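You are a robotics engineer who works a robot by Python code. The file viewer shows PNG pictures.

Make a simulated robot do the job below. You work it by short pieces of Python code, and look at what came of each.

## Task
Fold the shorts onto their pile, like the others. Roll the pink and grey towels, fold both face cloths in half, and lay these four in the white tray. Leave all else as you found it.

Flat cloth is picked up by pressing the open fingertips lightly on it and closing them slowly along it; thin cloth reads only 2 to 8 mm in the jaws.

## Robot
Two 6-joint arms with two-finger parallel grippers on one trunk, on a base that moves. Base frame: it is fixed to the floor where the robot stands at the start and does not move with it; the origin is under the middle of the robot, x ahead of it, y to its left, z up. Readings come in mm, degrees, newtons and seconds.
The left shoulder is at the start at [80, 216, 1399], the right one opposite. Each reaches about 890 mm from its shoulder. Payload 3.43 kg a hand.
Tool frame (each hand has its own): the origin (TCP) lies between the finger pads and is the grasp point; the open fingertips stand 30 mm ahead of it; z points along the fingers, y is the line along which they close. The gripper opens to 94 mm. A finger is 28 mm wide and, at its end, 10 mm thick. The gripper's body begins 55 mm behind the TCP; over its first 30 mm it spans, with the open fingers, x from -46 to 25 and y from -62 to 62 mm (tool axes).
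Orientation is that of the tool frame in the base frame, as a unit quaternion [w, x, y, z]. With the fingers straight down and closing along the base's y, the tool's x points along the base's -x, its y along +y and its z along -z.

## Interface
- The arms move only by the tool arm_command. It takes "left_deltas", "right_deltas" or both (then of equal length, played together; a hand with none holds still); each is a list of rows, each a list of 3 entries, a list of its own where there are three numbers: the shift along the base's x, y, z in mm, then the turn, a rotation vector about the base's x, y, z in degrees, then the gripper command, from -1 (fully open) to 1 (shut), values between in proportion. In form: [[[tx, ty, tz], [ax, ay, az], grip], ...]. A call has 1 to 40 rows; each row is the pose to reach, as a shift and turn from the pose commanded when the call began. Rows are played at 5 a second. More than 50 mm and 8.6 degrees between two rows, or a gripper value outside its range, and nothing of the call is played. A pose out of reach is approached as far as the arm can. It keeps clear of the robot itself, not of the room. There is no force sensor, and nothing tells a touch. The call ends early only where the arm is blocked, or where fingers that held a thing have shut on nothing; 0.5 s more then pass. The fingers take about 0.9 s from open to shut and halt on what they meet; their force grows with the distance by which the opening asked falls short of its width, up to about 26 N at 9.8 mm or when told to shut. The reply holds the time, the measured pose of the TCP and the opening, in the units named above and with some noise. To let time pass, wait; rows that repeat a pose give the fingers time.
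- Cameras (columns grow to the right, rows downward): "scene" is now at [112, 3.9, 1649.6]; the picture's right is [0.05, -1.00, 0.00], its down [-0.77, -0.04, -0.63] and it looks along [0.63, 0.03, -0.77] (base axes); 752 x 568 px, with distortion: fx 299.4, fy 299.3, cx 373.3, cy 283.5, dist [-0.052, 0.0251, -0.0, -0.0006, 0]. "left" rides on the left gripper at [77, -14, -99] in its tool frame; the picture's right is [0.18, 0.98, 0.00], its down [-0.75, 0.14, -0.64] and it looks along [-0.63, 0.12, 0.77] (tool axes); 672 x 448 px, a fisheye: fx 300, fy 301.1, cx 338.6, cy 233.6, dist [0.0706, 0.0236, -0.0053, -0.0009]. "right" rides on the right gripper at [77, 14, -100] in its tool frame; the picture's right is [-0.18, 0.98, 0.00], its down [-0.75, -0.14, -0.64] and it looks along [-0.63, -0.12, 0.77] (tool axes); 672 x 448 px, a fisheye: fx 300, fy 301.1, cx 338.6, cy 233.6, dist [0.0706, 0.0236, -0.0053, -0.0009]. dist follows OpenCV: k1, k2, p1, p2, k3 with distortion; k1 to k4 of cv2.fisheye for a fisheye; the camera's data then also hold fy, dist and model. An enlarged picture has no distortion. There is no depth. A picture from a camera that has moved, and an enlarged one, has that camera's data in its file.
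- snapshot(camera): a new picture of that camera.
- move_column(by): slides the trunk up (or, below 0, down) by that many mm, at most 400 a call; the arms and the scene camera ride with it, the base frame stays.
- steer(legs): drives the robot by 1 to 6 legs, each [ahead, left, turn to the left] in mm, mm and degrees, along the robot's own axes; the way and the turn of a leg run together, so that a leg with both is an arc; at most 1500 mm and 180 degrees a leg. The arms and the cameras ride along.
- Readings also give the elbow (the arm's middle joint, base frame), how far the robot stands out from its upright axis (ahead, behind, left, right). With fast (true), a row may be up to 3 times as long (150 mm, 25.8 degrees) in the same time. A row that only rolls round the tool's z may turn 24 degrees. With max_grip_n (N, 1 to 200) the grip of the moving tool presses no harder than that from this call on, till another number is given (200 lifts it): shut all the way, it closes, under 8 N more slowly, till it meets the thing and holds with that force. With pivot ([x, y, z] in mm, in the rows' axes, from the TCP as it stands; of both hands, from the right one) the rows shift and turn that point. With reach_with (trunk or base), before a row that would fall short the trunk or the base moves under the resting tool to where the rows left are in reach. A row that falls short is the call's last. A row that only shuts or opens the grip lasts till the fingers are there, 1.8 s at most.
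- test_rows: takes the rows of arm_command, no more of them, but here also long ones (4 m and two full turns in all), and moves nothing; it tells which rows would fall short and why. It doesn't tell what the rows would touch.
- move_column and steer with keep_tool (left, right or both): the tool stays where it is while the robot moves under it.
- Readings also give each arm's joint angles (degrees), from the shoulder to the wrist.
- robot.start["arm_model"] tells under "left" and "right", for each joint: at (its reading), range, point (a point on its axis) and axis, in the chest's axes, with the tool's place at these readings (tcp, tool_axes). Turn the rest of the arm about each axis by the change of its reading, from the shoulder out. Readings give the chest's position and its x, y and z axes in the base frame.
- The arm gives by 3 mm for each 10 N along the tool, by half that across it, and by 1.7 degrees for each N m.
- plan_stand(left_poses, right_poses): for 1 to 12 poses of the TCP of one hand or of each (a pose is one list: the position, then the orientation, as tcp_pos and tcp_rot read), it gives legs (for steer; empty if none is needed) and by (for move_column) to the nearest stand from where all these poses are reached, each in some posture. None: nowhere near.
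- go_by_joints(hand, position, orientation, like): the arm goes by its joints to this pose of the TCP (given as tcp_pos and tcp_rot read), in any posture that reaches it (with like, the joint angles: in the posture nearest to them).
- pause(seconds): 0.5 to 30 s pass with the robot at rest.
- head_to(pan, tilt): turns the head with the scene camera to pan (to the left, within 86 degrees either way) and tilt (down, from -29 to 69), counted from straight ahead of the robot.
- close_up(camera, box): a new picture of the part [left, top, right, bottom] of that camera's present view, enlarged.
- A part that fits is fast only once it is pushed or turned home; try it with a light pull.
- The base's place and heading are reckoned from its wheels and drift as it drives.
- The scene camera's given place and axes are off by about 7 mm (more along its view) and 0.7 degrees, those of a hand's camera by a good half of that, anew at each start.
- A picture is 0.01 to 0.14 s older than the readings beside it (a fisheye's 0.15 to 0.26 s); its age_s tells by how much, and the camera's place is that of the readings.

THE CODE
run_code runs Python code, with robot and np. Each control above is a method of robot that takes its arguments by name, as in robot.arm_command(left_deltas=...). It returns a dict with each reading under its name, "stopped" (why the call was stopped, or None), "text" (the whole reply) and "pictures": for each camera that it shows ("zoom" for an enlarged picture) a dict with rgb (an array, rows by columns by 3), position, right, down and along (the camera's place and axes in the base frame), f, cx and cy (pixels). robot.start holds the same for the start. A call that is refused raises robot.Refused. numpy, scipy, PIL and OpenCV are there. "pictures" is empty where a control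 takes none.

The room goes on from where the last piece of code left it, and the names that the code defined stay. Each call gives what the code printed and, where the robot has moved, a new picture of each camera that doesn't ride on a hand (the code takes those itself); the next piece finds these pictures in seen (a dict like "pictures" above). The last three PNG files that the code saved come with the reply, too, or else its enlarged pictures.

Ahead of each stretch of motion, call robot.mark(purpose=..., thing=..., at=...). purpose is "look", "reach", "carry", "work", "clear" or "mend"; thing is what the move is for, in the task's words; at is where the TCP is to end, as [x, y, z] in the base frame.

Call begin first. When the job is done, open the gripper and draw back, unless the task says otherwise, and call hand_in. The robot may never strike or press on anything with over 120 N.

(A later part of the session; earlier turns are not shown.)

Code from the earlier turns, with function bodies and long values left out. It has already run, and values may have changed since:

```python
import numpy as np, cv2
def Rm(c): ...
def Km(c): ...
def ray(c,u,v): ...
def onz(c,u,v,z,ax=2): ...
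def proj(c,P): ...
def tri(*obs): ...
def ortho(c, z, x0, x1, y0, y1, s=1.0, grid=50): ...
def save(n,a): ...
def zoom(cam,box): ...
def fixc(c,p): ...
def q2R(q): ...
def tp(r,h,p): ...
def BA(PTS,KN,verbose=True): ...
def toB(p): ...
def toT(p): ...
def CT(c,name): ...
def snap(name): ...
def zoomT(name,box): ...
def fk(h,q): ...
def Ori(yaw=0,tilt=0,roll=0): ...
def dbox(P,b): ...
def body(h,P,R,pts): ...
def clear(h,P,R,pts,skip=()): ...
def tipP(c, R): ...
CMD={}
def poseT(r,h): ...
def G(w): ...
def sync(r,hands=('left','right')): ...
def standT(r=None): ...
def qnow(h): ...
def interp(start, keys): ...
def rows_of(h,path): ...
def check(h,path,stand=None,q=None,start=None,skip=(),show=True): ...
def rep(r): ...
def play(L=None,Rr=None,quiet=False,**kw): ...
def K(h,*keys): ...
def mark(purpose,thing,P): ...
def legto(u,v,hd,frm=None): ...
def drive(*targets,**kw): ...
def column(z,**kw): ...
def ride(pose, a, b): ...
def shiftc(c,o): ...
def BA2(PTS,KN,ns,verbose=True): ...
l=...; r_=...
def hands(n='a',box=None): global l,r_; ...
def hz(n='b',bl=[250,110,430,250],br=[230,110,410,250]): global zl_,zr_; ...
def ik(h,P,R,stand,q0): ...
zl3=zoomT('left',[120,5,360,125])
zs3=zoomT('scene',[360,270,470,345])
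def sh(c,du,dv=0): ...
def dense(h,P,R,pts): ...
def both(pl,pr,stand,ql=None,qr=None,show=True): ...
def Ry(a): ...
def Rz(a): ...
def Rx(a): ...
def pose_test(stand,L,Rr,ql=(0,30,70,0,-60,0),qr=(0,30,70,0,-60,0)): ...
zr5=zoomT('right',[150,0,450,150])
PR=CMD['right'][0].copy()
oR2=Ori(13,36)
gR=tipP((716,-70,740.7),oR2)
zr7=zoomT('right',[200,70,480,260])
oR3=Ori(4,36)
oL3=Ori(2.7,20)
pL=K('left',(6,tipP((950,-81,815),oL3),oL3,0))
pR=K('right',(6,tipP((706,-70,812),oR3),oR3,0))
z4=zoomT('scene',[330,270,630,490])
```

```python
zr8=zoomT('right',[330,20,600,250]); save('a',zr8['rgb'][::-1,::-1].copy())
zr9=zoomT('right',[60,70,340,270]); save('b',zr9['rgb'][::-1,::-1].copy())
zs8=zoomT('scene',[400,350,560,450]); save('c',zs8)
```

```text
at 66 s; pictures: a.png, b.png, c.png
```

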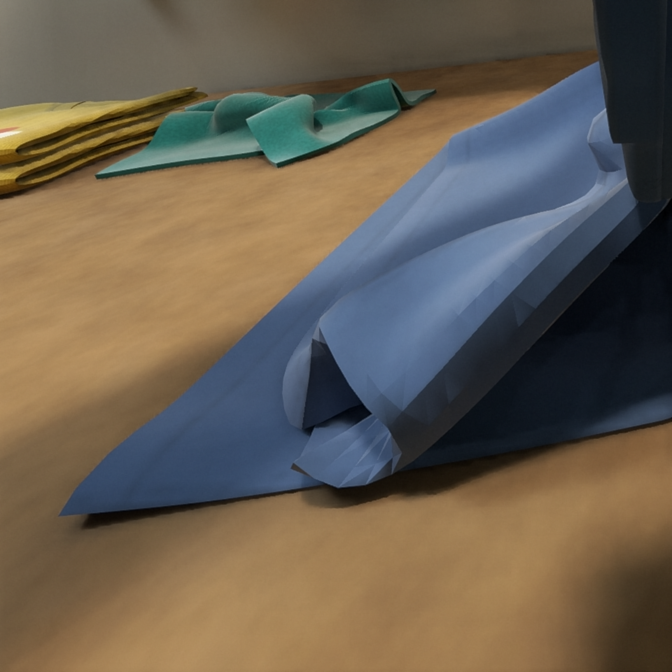

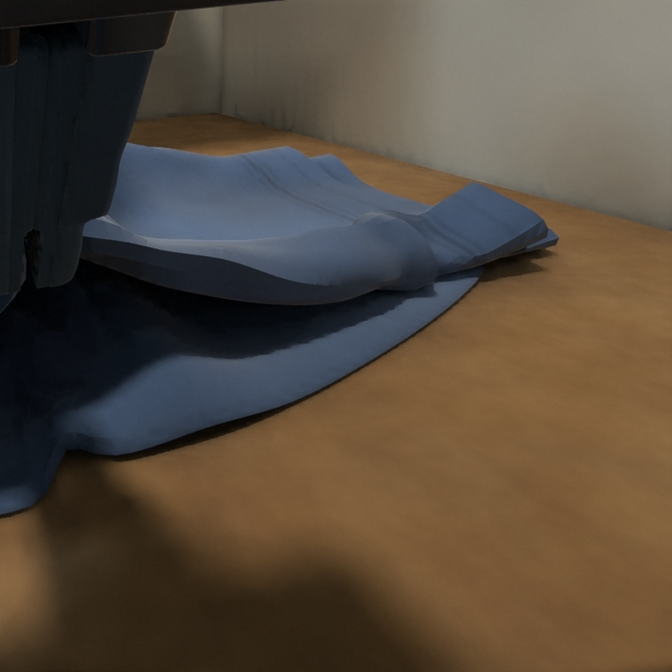

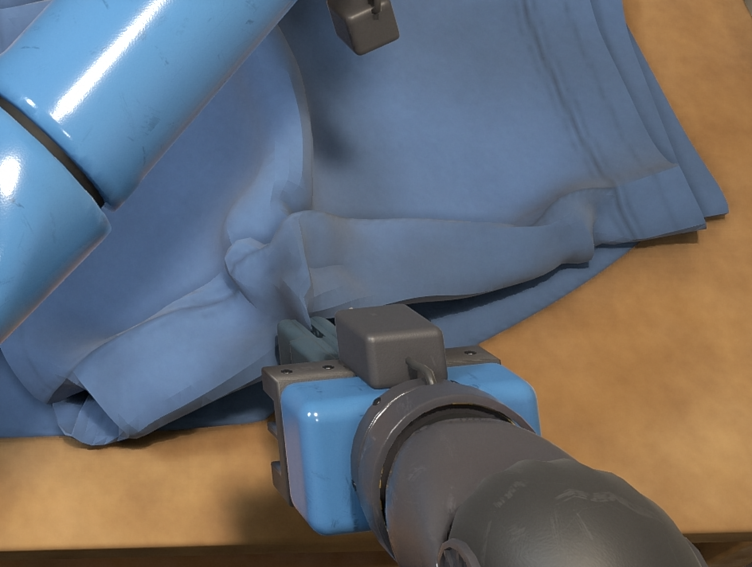

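```python
f=lambda x,y:(671-x,671-y)
print('crest dip',tri((zs3,205,286),(zr5,*f(235,262))))
print('crest dip + left',tri((zs3,205,286),(zr5,*f(235,262)),(zl3,*f(340,283))))
print('near jog',tri((zs3,275,375),(zr5,*f(330,398))), tri((zs3,275,375),(zl3,*f(468,348))))
print('lower notch',tri((zs3,250,442),(zr5,*f(320,533))),tri((zs3,250,442),(zl3,*f(480,414))))
s_=snap('scene')
save('a',zoomT('scene',[375,320,445,380]))
save('b',zoomT('left',[330,110,600,230])['rgb'][::-1,::-1].copy())
save('c',zoomT('left',[0,50,250,190])['rgb'][::-1,::-1].copy())
```

```text
crest dip (array([783. , -58. , 750.7]), [2.9, 2.9])
crest dip + left (array([774.3, -56.6, 763.3]), [2.4, 3.6, 1.2])
near jog (array([728.7, -76.8, 768.6]), [1.0, 1.0]) (array([738.7, -78.4, 753.9]), [0.2, 0.2])
lower notch (array([711. , -68. , 750.7]), [2.7, 2.7]) (array([719.2, -66.3, 739.5]), [0.8, 0.8])
at 66 s; pictures: a.png, b.png, c.png
```

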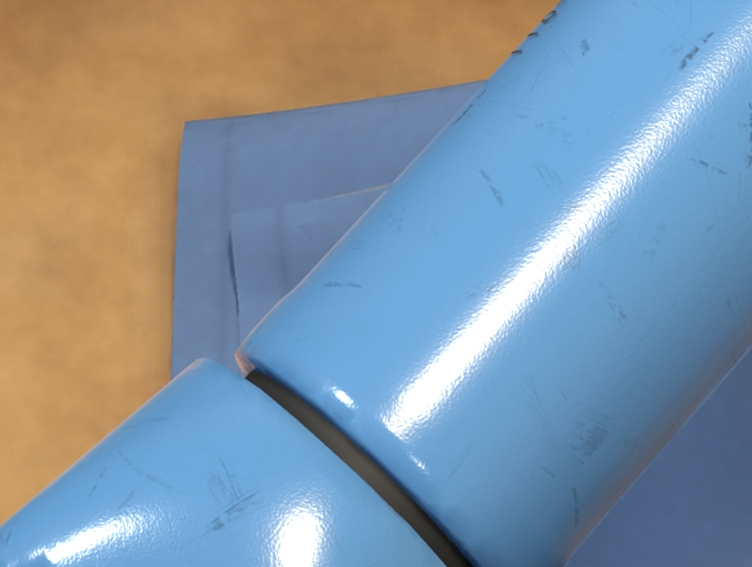

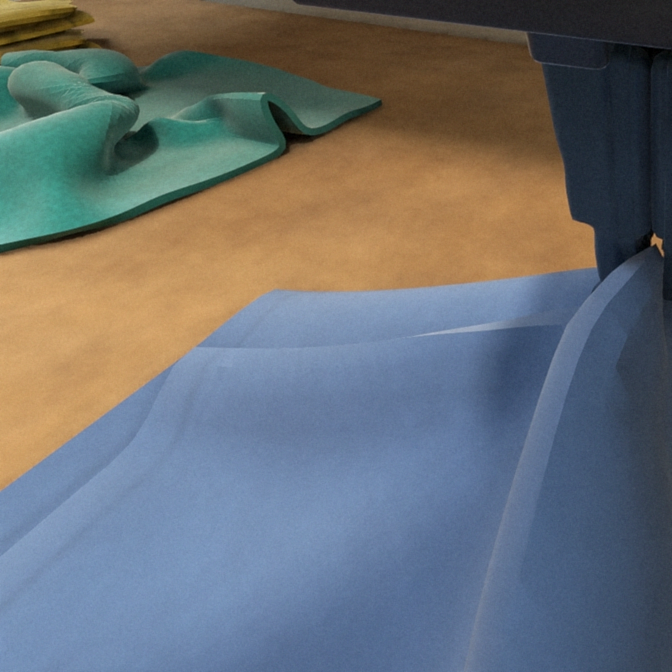

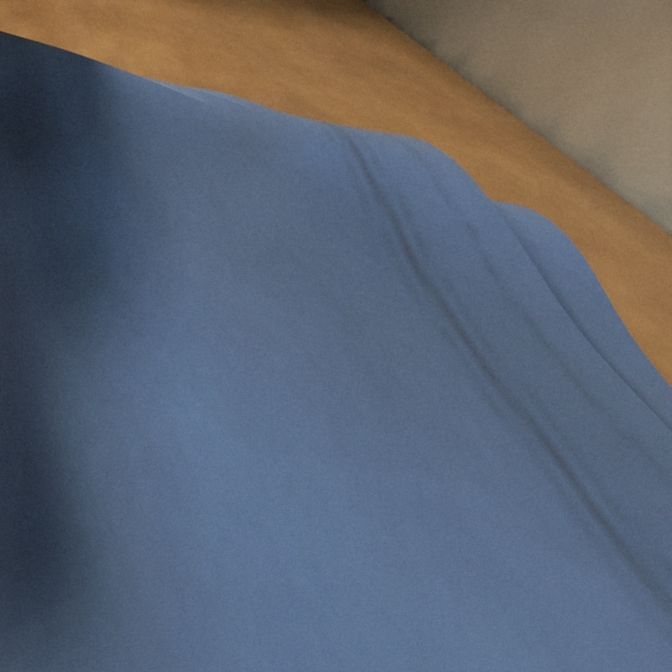

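```python
oL=Ori(2.7,15); oR4=Ori(6,25)
pL=K('left',(5,tipP((962,-81,747),oL),oL,0),(4,tipP((962,-81,746),oL),oL,62),(4,tipP((945,-70,800),oL),oL,62))
pR=K('right',(5,tipP((722,-70,748),oR4),oR4,0),(4,tipP((722,-70,746),oR4),oR4,74),(4,tipP((735,-85,800),Ori(6,20)),Ori(6,20),74))
check('left',pL);check('right',pR);both(pL,pR,standT())
mark('mend','shorts',pR[-1][0]); play(pL,pR)
hands(); z4=zoomT('scene',[330,270,630,490]); save('o',z4)
```

```text
left 13 rows step 21 1.0 short [] 
  q end [-36.  41.  63. -11. -94.  47.] min [-38.  41.  44. -14. -94.  47.] max [-36.  46.  63. -11. -80.  49.] dq 6.0 
  near []
right 13 rows step 21 2.2 short [] 
  q end [  -6.  -11.  136.    3. -105.   -8.] min [  -9.  -27.  131.    3. -105.   -8.] max [ -6. -11. 141.   3. -80.  -5.] dq 6.0 
  near []
  arms apart (58, 12)
left [951.5 -68.4 831.9] err [ 0.7  1.3 -0.7] rot 0.3 w 61.7 q [-36.  41.  63. -11. -94.  47.]
right [738.7 -84.5 832.4] err [ 0.8  0.2 -0.6] rot 0.1 w 73.8 q [  -6.  -11.  135.    3. -105.   -8.]
stand [ 378.   149.6   -9.8 1239.9] t 74.7 stopped None
at 75 s; pictures: scene, a.png, o.png
```

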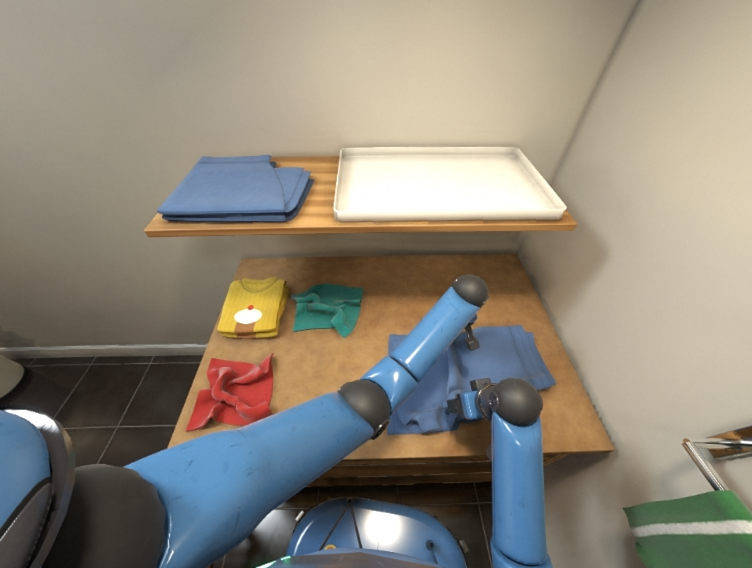

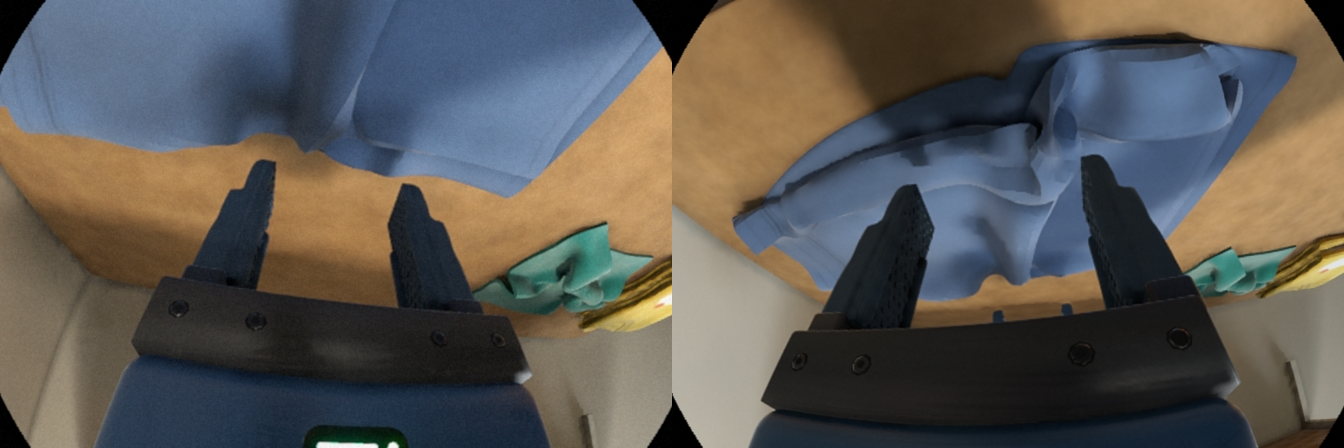

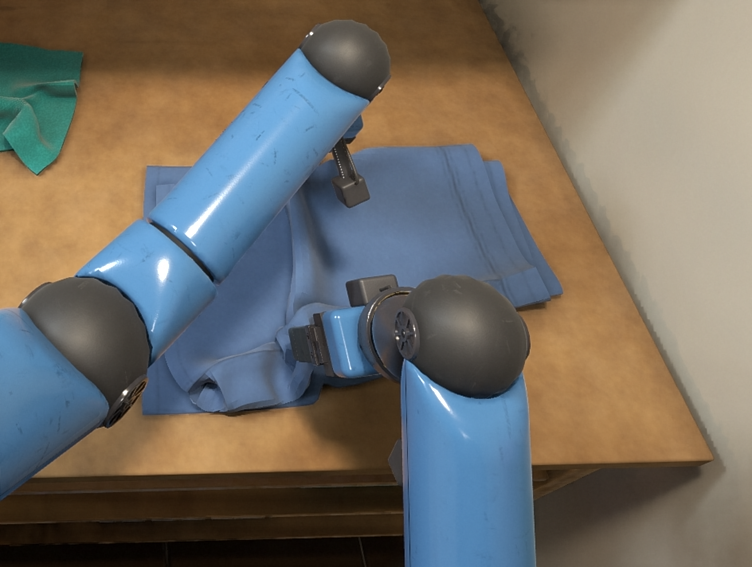

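```python
STR=(245,95,-6,1290)
oL=Ori(5,6,-90); oR=Ori(10,6,-90)
preL=[np.array([752,25,865.]),oL,50]; preR=[np.array([800,-225,865.]),oR,50]
s_now=standT(); s_mid=STR[:3]+(s_now[3],)
pose_test(s_mid,preL,preR,(0,30,70,0,-60,-60),(0,30,70,0,-60,90))
pose_test(STR,preL,preR,(0,30,70,0,-60,-60),(0,30,70,0,-60,90))
aL=ride(preL,STR,s_now); aR=ride(preR,STR,s_now); print(aL[0],aR[0])
pL=K('left',(12,*aL)); pR=K('right',(12,*aR))
qL=check('left',pL); qR=check('right',pR); both(pL,pR,s_now)
```

```text
left [ -30.   25.   98.   -4. -115.  -51.] 16.6 [(173, 'body', 'table'), (240, 'fore', 'shelf')]
  right [   6.   27.   95.    2. -115.   69.] 4.9 [(101, 'fore', 'rail2'), (114, 'fore', 'rail1')]
  arms apart (98, 0)
  left [ -30.   22.   93.   -4. -110.  -51.] 0.1 [(173, 'body', 'table'), (240, 'fore', 'shelf')]
  right [   6.   24.   90.    2. -108.   69.] 0.0 [(100, 'fore', 'rail2'), (108, 'fore', 'rail1')]
  arms apart (98, 0)
[879.3  46.2 814.9] [ 910.6 -206.5  814.9]
left 12 rows step 11 7.7 short [] 
  q end [ -30.   22.   93.   -4. -110.  -51.] min [ -36.   22.   66.  -10. -110.  -51.] max [-30.  39.  93.  -4. -95.  39.] dq 8.0 
  near []
right 12 rows step 18 7.6 short [] 
  q end [   6.   24.   90.    2. -108.   69.] min [  -5.   -8.   90.    1. -110.   -2.] max [   6.   24.  133.    3. -106.   69.] dq 7.0 
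  near []
  arms apart (8, 1)
at 75 s; pictures: none, as the robot has not moved
```

```python
mark('mend','shorts',preL[0])
column(STR[3])
s_now=standT(); aL=ride(preL,STR,s_now); aR=ride(preR,STR,s_now)
pL=K('left',(4,[948,0,880],Ori(3,12,-30),56),(8,*aL)); pR=K('right',(4,[745,-165,880],Ori(7,15,-30),62),(8,*aR))
qL=check('left',pL); qR=check('right',pR); m=both(pL,pR,s_now)
t=robot.test_rows(left_deltas=rows_of('left',pL),right_deltas=rows_of('right',pR))['text'];print(t)
if 'every row' in t and m[0]>15:
    r=play(pL,pR)
    drive((STR[0]-5,STR[1]-2,STR[2]))
    hands(); z4=zoomT('scene',[310,270,570,450]); save('b',z4); save('o',ortho(z4,755,620,1120,-450,200,s=1.4))
```

```text
left [951.8 -68.8 881.6] err [0. 0. 0.] rot 0.0 w 61.7 q [-36.  41.  63. -11. -93.  47.]
right [738.8 -84.3 882.6] err [0. 0. 0.] rot 0.0 w 73.8 q [  -6.  -11.  135.    3. -105.   -8.]
stand [ 378.2  149.5   -9.8 1289.7] t 75.9 stopped None
left 12 rows step 21 7.8 short [] 
  q end [ -30.   22.   93.   -4. -110.  -51.] min [ -34.   22.   68.  -10. -110.  -51.] max [-28.  38.  93.  -4. -96.  38.] dq 9.0 
  near []
right 12 rows step 33 7.7 short [] 
  q end [   6.   24.   90.    2. -108.   69.] min [  -1.  -10.   90.    2. -113.   -5.] max [  10.   24.  134.    7. -107.   69.] dq 9.0 
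  near []
  arms apart (55, 0)
every row is in reach
left [878.6  45.7 865.2] err [-0.9 -0.3  0.5] rot 0.4 w 49.6 q [ -30.   22.   93.   -4. -110.  -51.]
right [ 910.7 -206.7  865. ] err [-0.1 -0.1  0.3] rot 0.4 w 50.2 q [   6.   24.   89.    2. -108.   69.]
stand [ 377.4  149.6   -9.8 1289.8] t 79.0 stopped None
left [748.9  26.  865.5] err [0. 0. 0.] rot 0.0 w 49.6 q [ -30.   22.   93.   -4. -111.  -51.]
right [ 797.2 -223.8  865.1] err [0. 0. 0.] rot 0.0 w 50.2 q [   6.   24.   90.    2. -108.   69.]
stand [ 241.6   94.4   -5.7 1289.7] t 81.0 stopped None
at 81 s; pictures: scene, a.png, b.png, o.png
```

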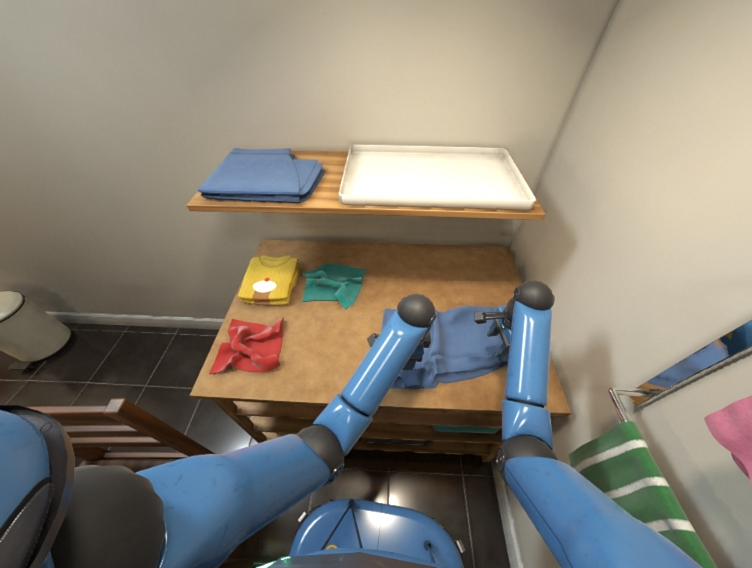

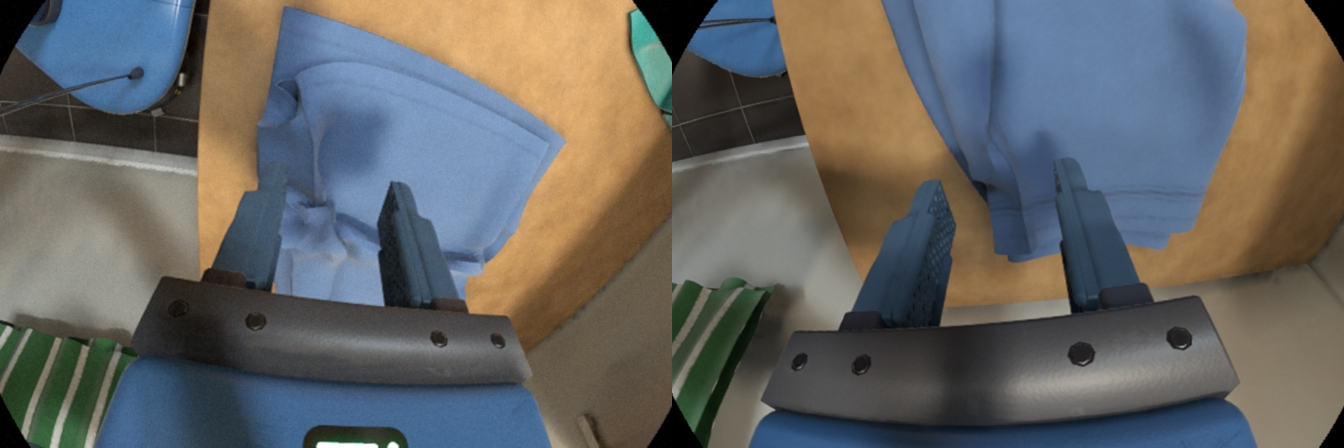

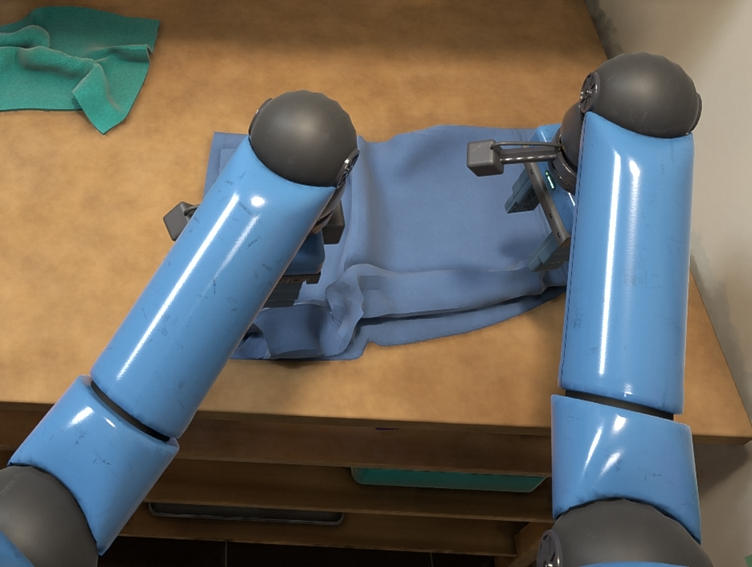

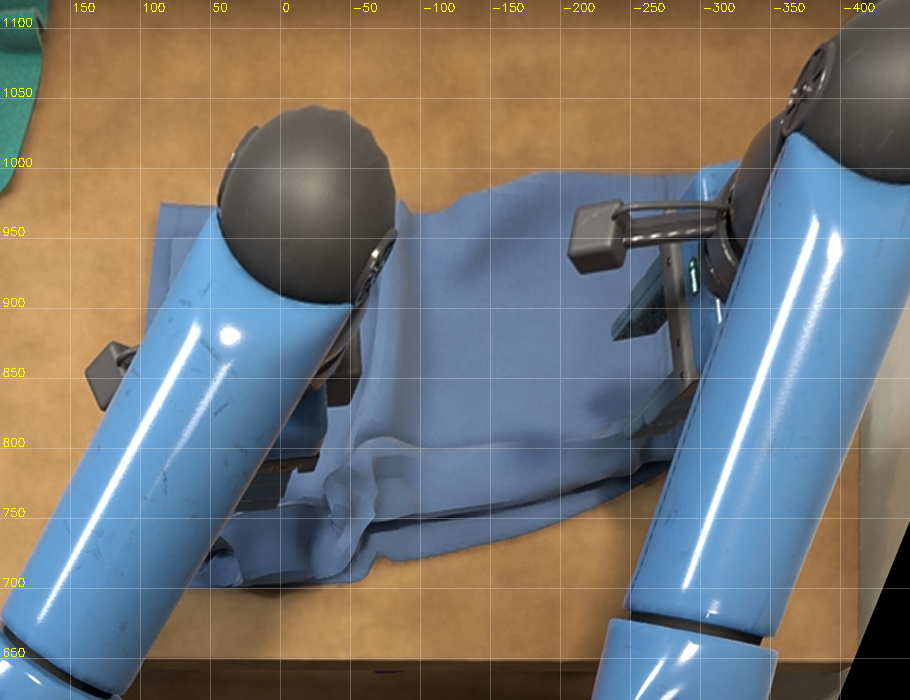

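```python
zl9=zoomT('left',[230,30,430,270]); save('a',zl9)
zr9=zoomT('right',[230,60,450,280]); save('b',zr9)
save('o',np.hstack([ortho(l,765,670,860,-120,130,s=2.4,grid=20),ortho(r_,765,720,910,-370,-120,s=2.4,grid=20)]))
```

```text
at 81 s; pictures: a.png, b.png, o.png
```

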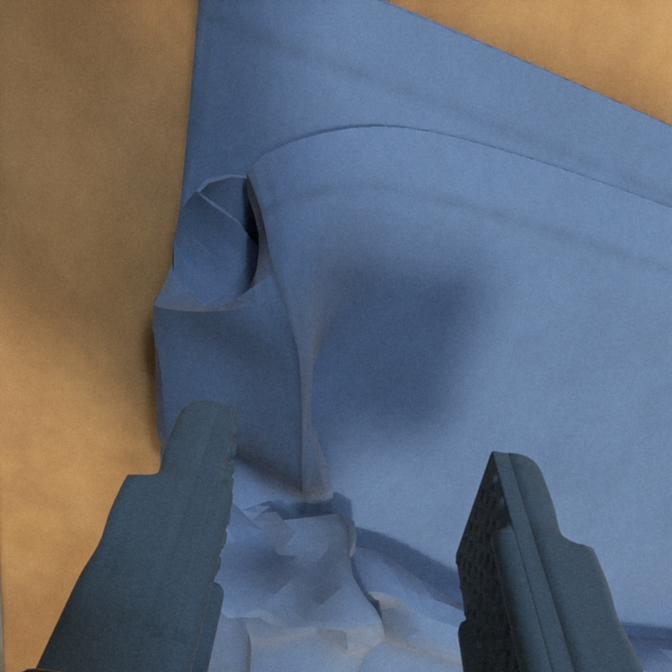

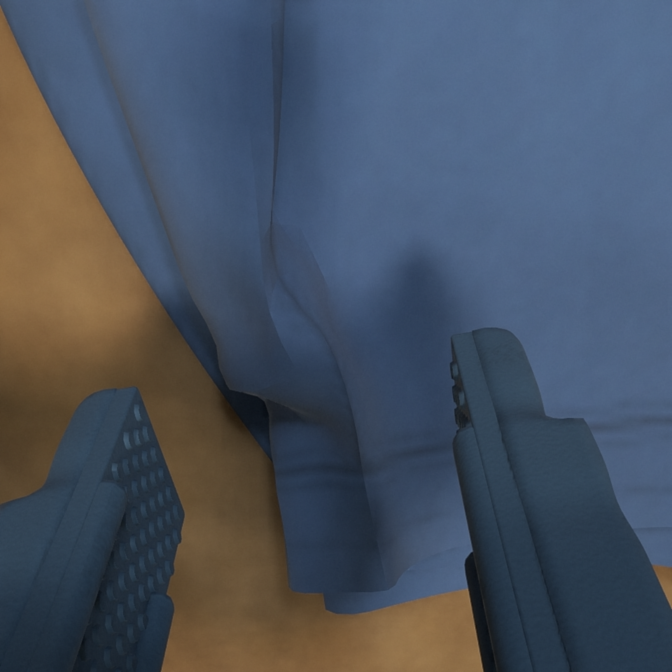

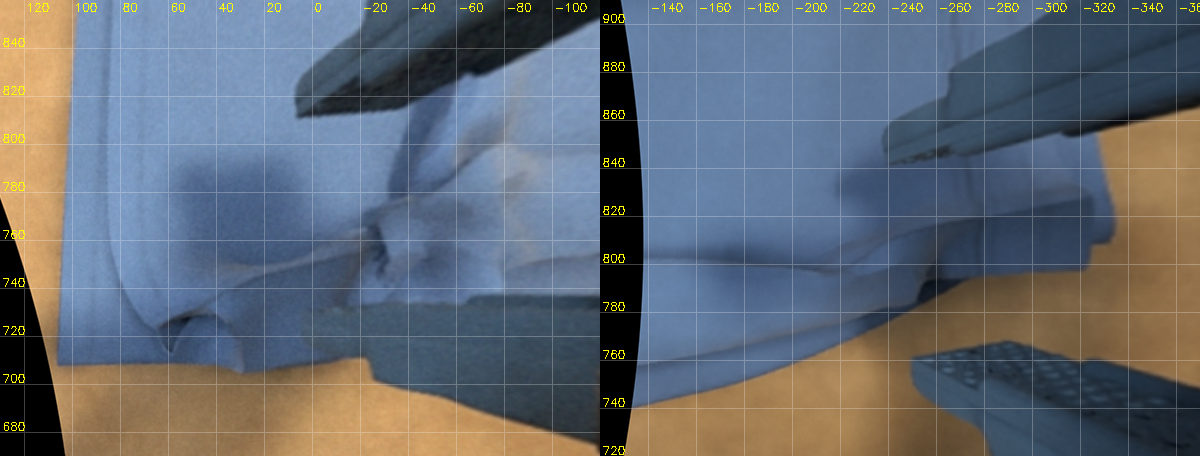

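```python
oL=Ori(13,4,-90); oR=Ori(11,4,-90)
gL=tipP((742,33,755),oL); gR=tipP((809,-252,755),oR)
pL=K('left',(4,gL+[0,0,30],oL,44),(3,gL,oL,42),(3,None,None,0)); pR=K('right',(4,gR+[0,0,30],oR,44),(3,gR,oR,42),(3,None,None,0))
check('left',pL);check('right',pR)
mark('mend','shorts',gL); play(pL,pR)
hands(); hz('b',[230,60,450,280],[230,60,450,280])
```

```text
left 10 rows step 14 2.1 short [] 
  q end [-30.  19.  83.  -3. -99. -42.] min [ -30.   19.   83.   -4. -109.  -49.] max [-30.  21.  92.  -3. -99. -42.] dq 2.0 
  near []
right 10 rows step 18 0.5 short [] 
  q end [  9.  26.  73.   2. -95.  65.] min [   7.   25.   73.    2. -106.   65.] max [  9.  26.  86.   2. -95.  68.] dq 3.0 
  near []
left [740.2  32.4 784.6] err [ 0.3 -0.1 -0.3] rot 0.2 w 3.7 q [ -30.   19.   83.   -3. -100.  -42.]
right [ 806.8 -252.3  785.2] err [-0.1  0.1  0.3] rot 0.1 w 2.5 q [  9.  26.  73.   2. -95.  65.]
stand [ 241.7   94.4   -5.7 1289.8] t 89.9 stopped None
at 90 s; pictures: scene, a.png, b.png
```

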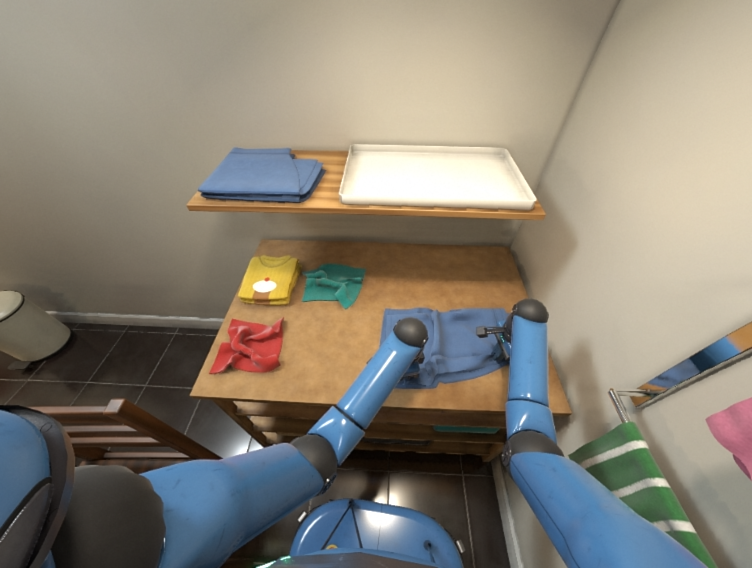

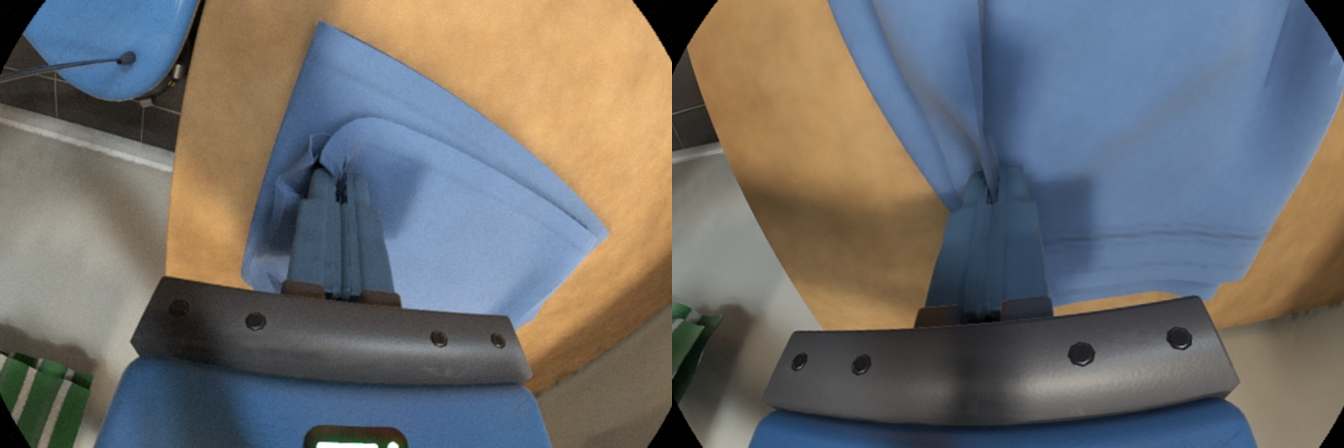

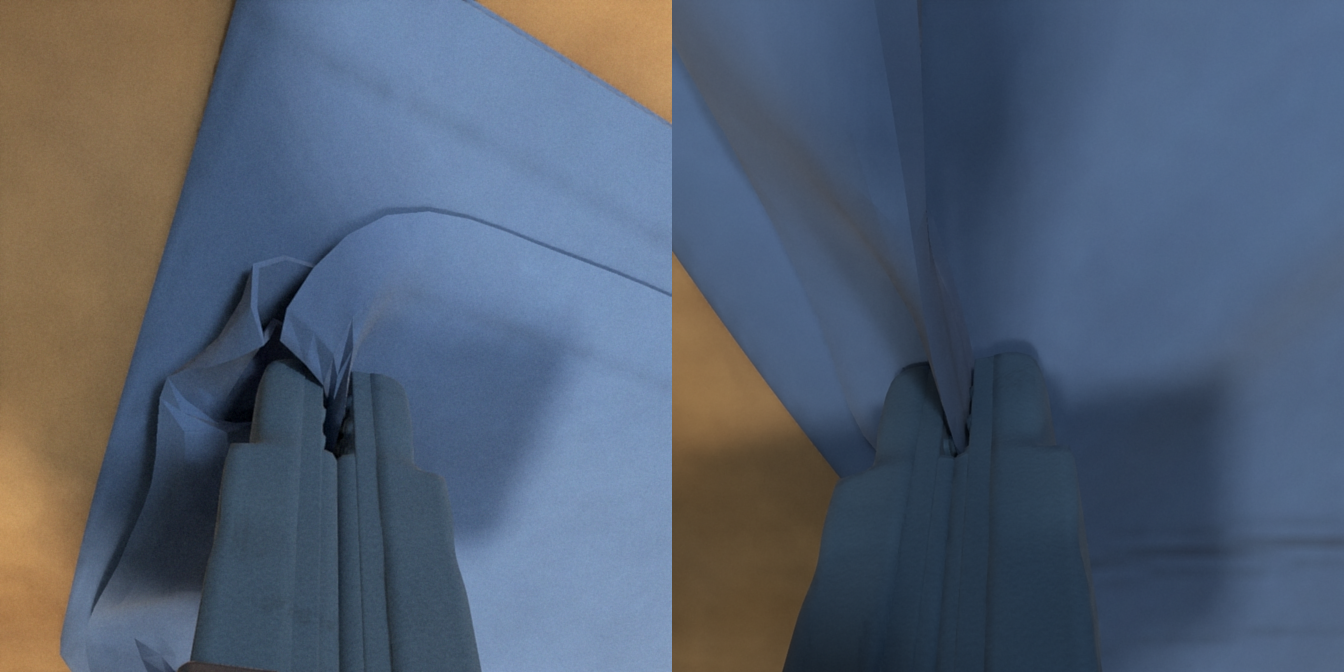

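```python
oL=Ori(5,30,-90); oR=Ori(12,30,-90)
pL=K('left',(10,tipP((812,76,915),oL),oL,0)); pR=K('right',(10,tipP((872,-272,880),oR),oR,0))
check('left',pL);check('right',pR)
mark('mend','shorts',pL[-1][0]); play(pL,pR)
hands(); z4=zoomT('scene',[330,250,570,430]); save('b',z4)
```

```text
left 10 rows step 17 2.7 short [] 
  q end [ -28.   18.  109.  -19. -102.  -59.] min [ -30.   17.   87.  -19. -103.  -59.] max [ -28.   18.  109.   -5. -100.  -44.] dq 3.0 
  near []
right 10 rows step 13 2.6 short [] 
  q end [ 14.  25.  91.  15. -90.  61.] min [  9.  24.  76.   3. -95.  61.] max [ 14.  25.  91.  15. -90.  64.] dq 2.0 
  near []
left [797.4  75.  941.5] err [0.3 0.3 0.5] rot 0.1 w 3.1 q [ -28.   18.  109.  -19. -102.  -59.]
right [ 857.9 -274.8  905.9] err [ 0.5  0.3 -0.1] rot 0.2 w 2.5 q [ 14.  25.  91.  15. -90.  62.]
stand [ 241.9   94.2   -5.7 1289.7] t 92.5 stopped None
at 94 s; pictures: scene, a.png, b.png
```

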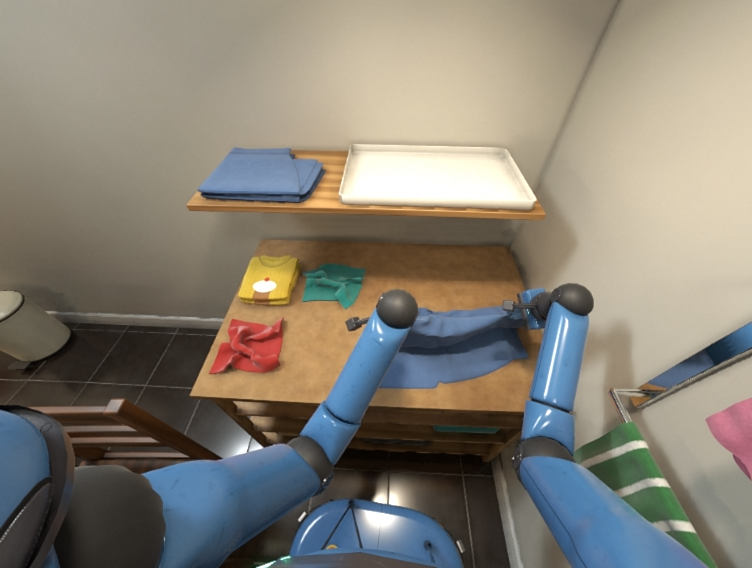

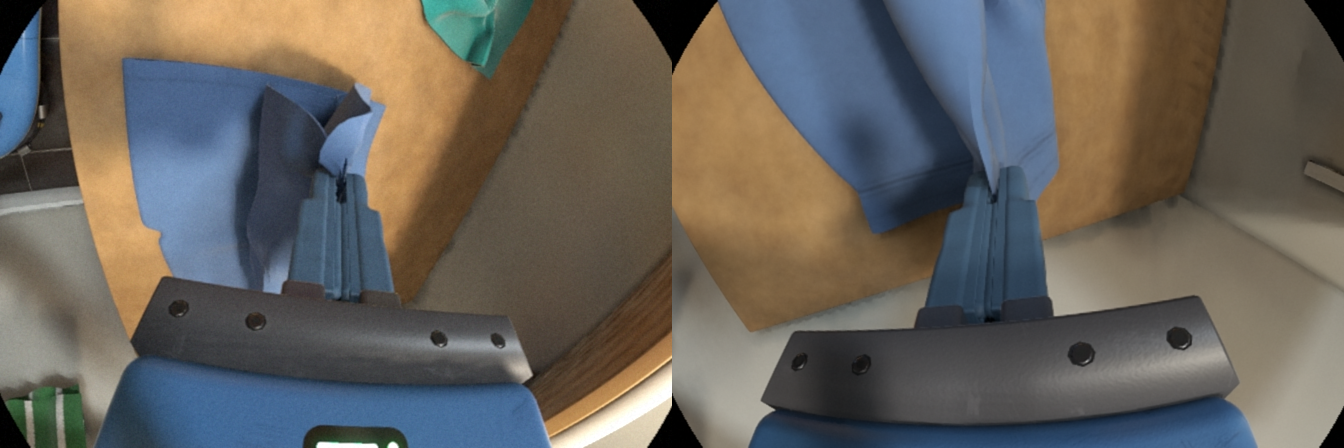

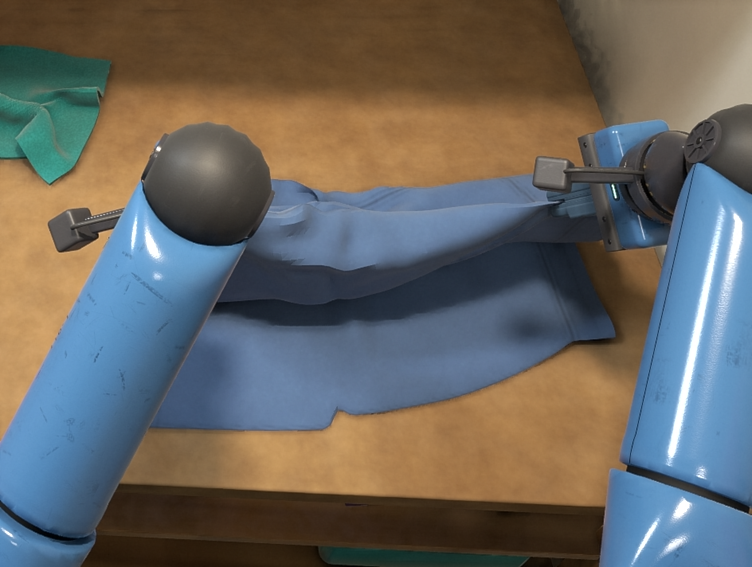

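```python
zl10=zoomT('left',[230,60,420,250]); save('a',zl10)
zs10=zoomT('scene',[400,295,530,375]); save('b',zs10)
zr10=zoomT('right',[170,0,430,240]); save('c',zr10)
```

```text
at 94 s; pictures: a.png, b.png, c.png
```

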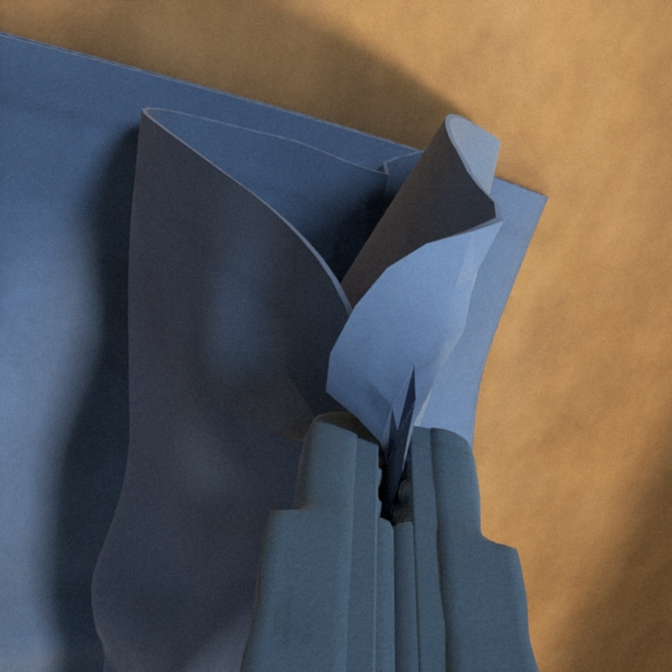

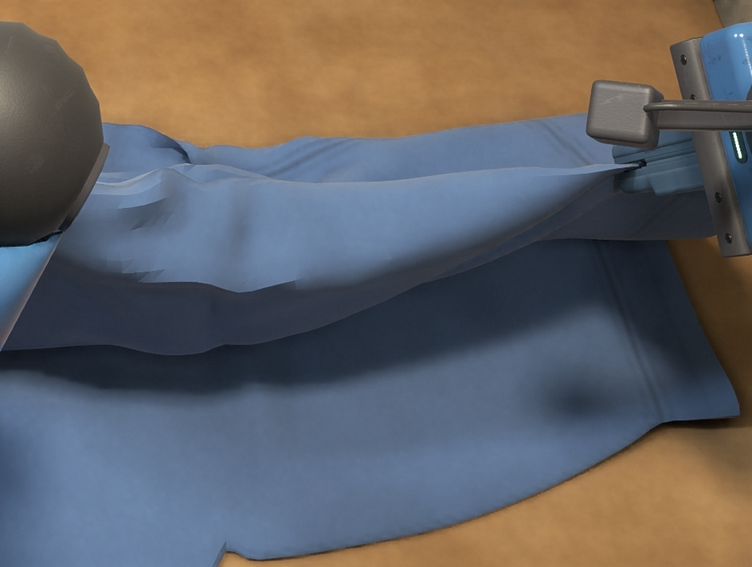

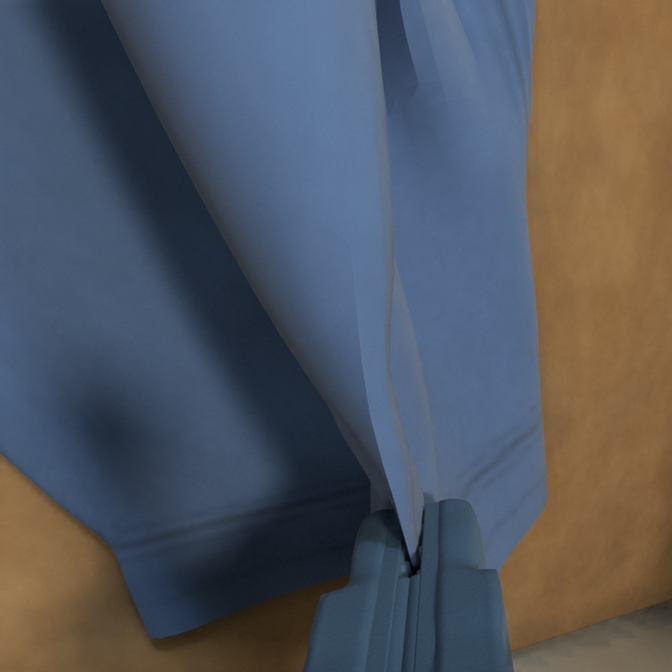

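```python
oL=Ori(4,45,-90); oR=Ori(10,45,-90)
pL=K('left',(9,tipP((962,72,1005),oL),oL,0)); pR=K('right',(9,tipP((962,-284,930),oR),oR,0))
check('left',pL);check('right',pR)
mark('mend','shorts',pL[-1][0]); play(pL,pR)
hands(); z4=zoomT('scene',[350,220,570,400]); save('b',z4)
zl10=zoomT('left',[200,20,450,250]); save('c',zl10)
```

```text
left 9 rows step 19 1.7 short [] 
  q end [-22.  35.  92. -22. -86. -65.] min [ -27.   20.   92.  -22. -101.  -65.] max [-22.  35. 107. -19. -86. -60.] dq 2.0 
  near []
right 9 rows step 11 1.7 short [] 
  q end [ 15.  32.  81.  22. -74.  61.] min [ 15.  26.  81.  16. -89.  61.] max [ 15.  32.  90.  22. -74.  62.] dq 2.0 
  near []
left [ 941.2   70.4 1026. ] err [ 0.4 -0.1 -0.2] rot 0.1 w 3.1 q [-22.  34.  92. -22. -86. -65.]
right [ 941.7 -287.7  951.1] err [ 0.6 -0.  -0.1] rot 0.2 w 2.5 q [ 14.  33.  81.  22. -74.  61.]
stand [ 241.8   94.2   -5.7 1289.7] t 95.9 stopped None
at 98 s; pictures: scene, a.png, b.png, c.png
```

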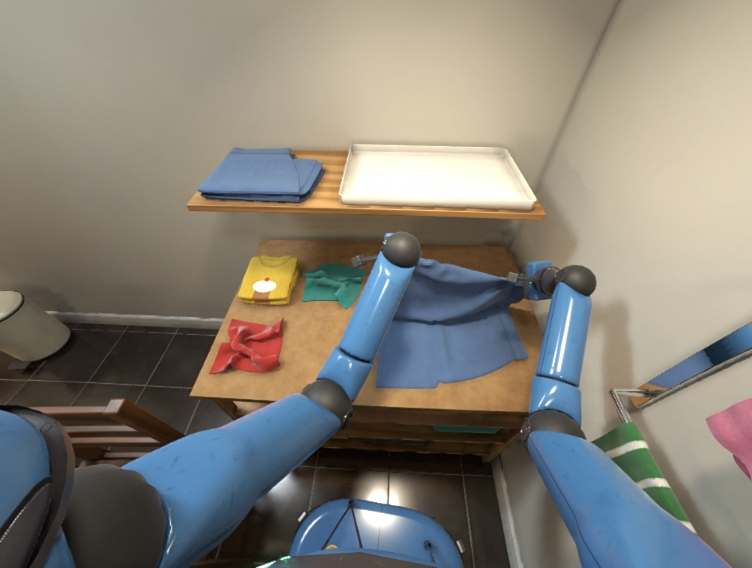

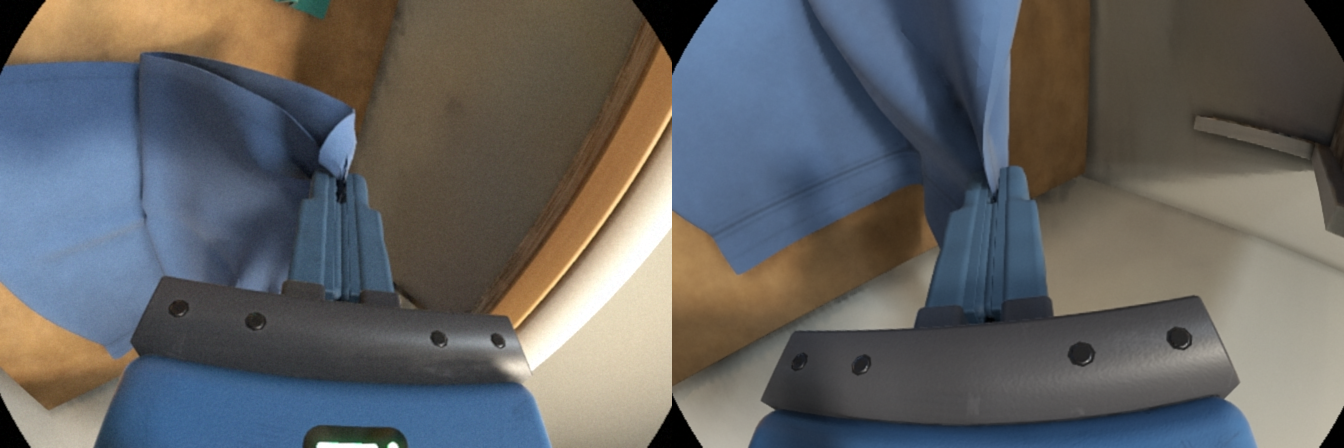

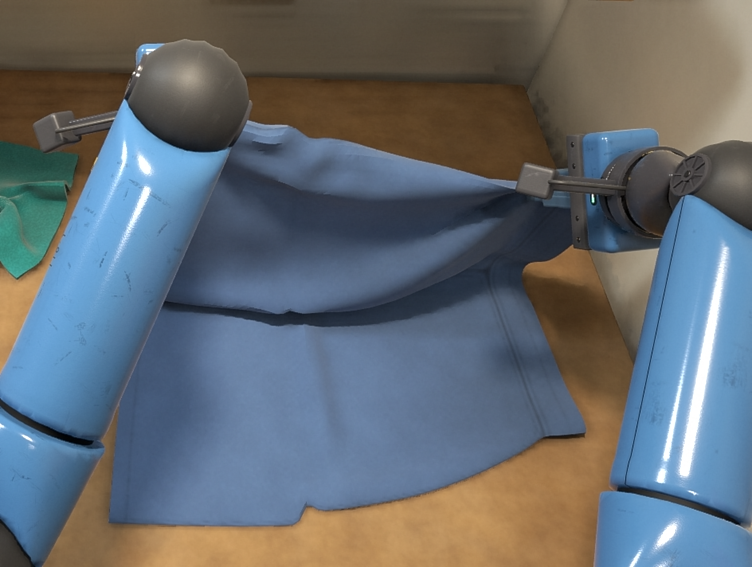

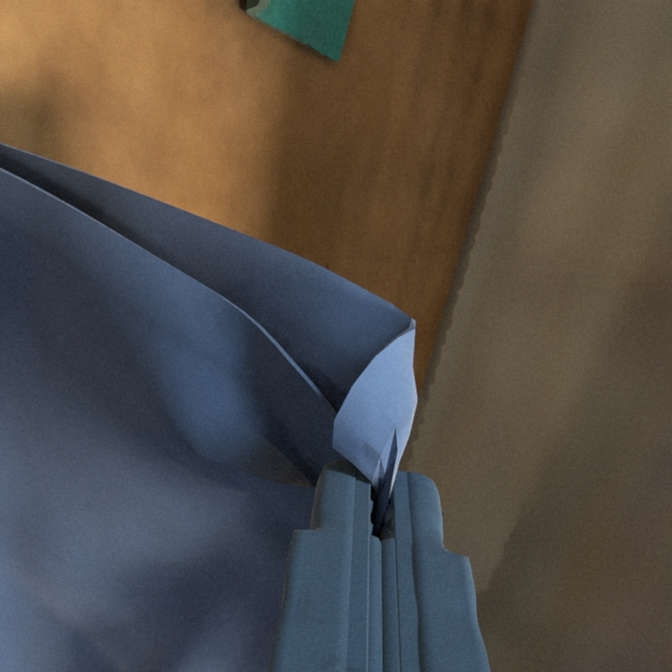

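```python
zl11=zoomT('left',[90,20,280,260]); save('a',zl11)
save('o',ortho(z4,744,620,1120,-450,200,s=1.4))
print(onz(l,143,53,746),onz(l,146,217,746))
```

```text
[938.4 101.9 746. ] [926.5 -94.1 746. ]
at 98 s; pictures: a.png, o.png
```

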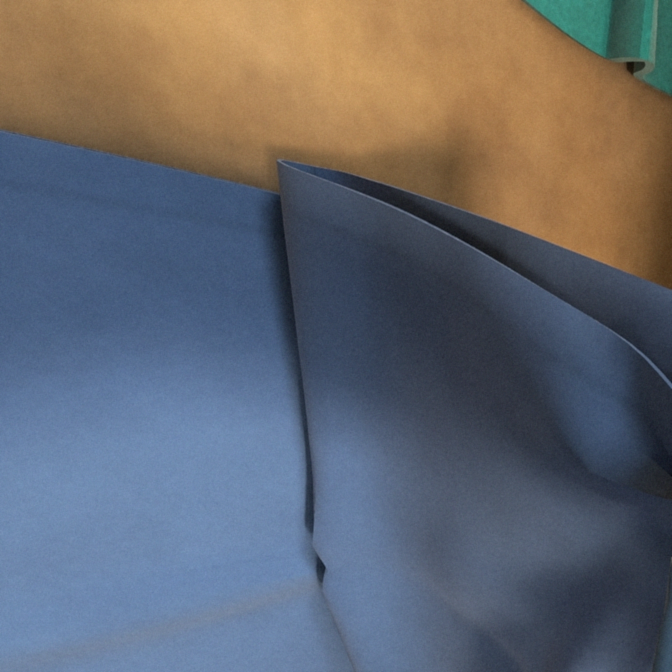

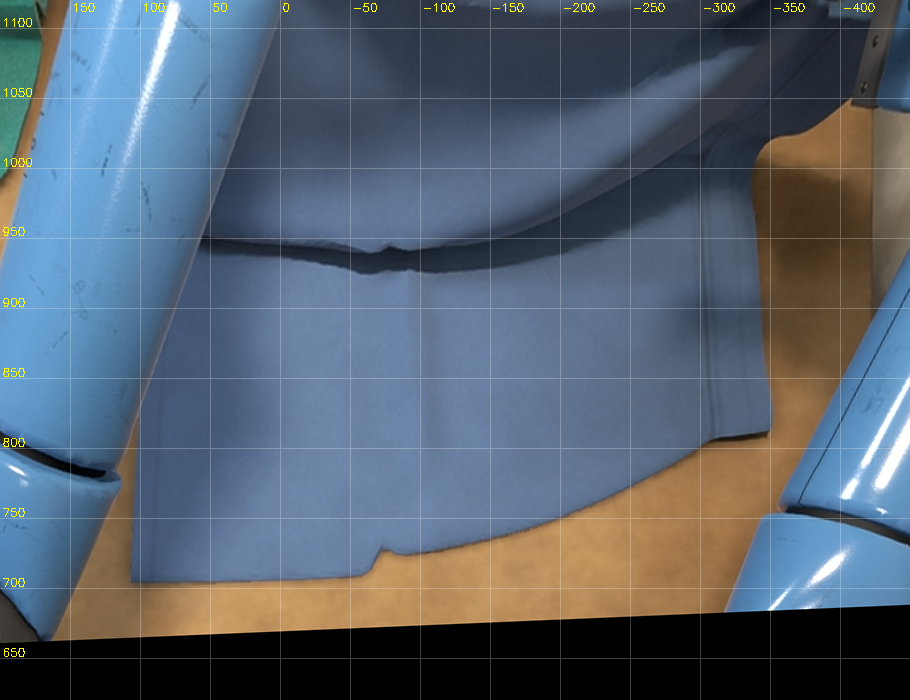

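```python
oL=Ori(4,62,-90); oR=Ori(10,58,-90)
pL=K('left',(6,tipP((1012,70,1020),oL),oL,0)); pR=K('right',(6,tipP((1005,-284,928),oR),oR,0))
check('left',pL);check('right',pR)
mark('mend','shorts',pL[-1][0]); play(pL,pR)
hands(); z4=zoomT('scene',[350,220,570,400]); save('b',z4)
zl11=zoomT('left',[40,20,300,260]); save('c',zl11)
```

```text
left 6 rows step 8 2.8 short [] 
  q end [-22.  33.  86. -31. -65. -59.] min [-22.  33.  86. -31. -83. -64.] max [-22.  34.  91. -23. -65. -59.] dq 4.0 
  near []
right 6 rows step 7 2.2 short [] 
  q end [ 15.  33.  72.  31. -55.  54.] min [ 15.  32.  72.  23. -71.  54.] max [ 15.  33.  80.  31. -55.  60.] dq 3.0 
  near [((43, 3), ('fore', 'rail2'))]
left [ 985.4   68.4 1034.2] err [-0.1  0.2  0.1] rot 0.2 w 3.1 q [-22.  33.  87. -31. -65. -60.]
right [ 980.1 -288.5  943.6] err [ 0.2 -0.1 -0.3] rot 0.3 w 2.5 q [ 15.  33.  72.  31. -56.  54.]
stand [ 242.1   94.3   -5.7 1289.7] t 99.9 stopped None
at 101 s; pictures: scene, a.png, b.png, c.png
```

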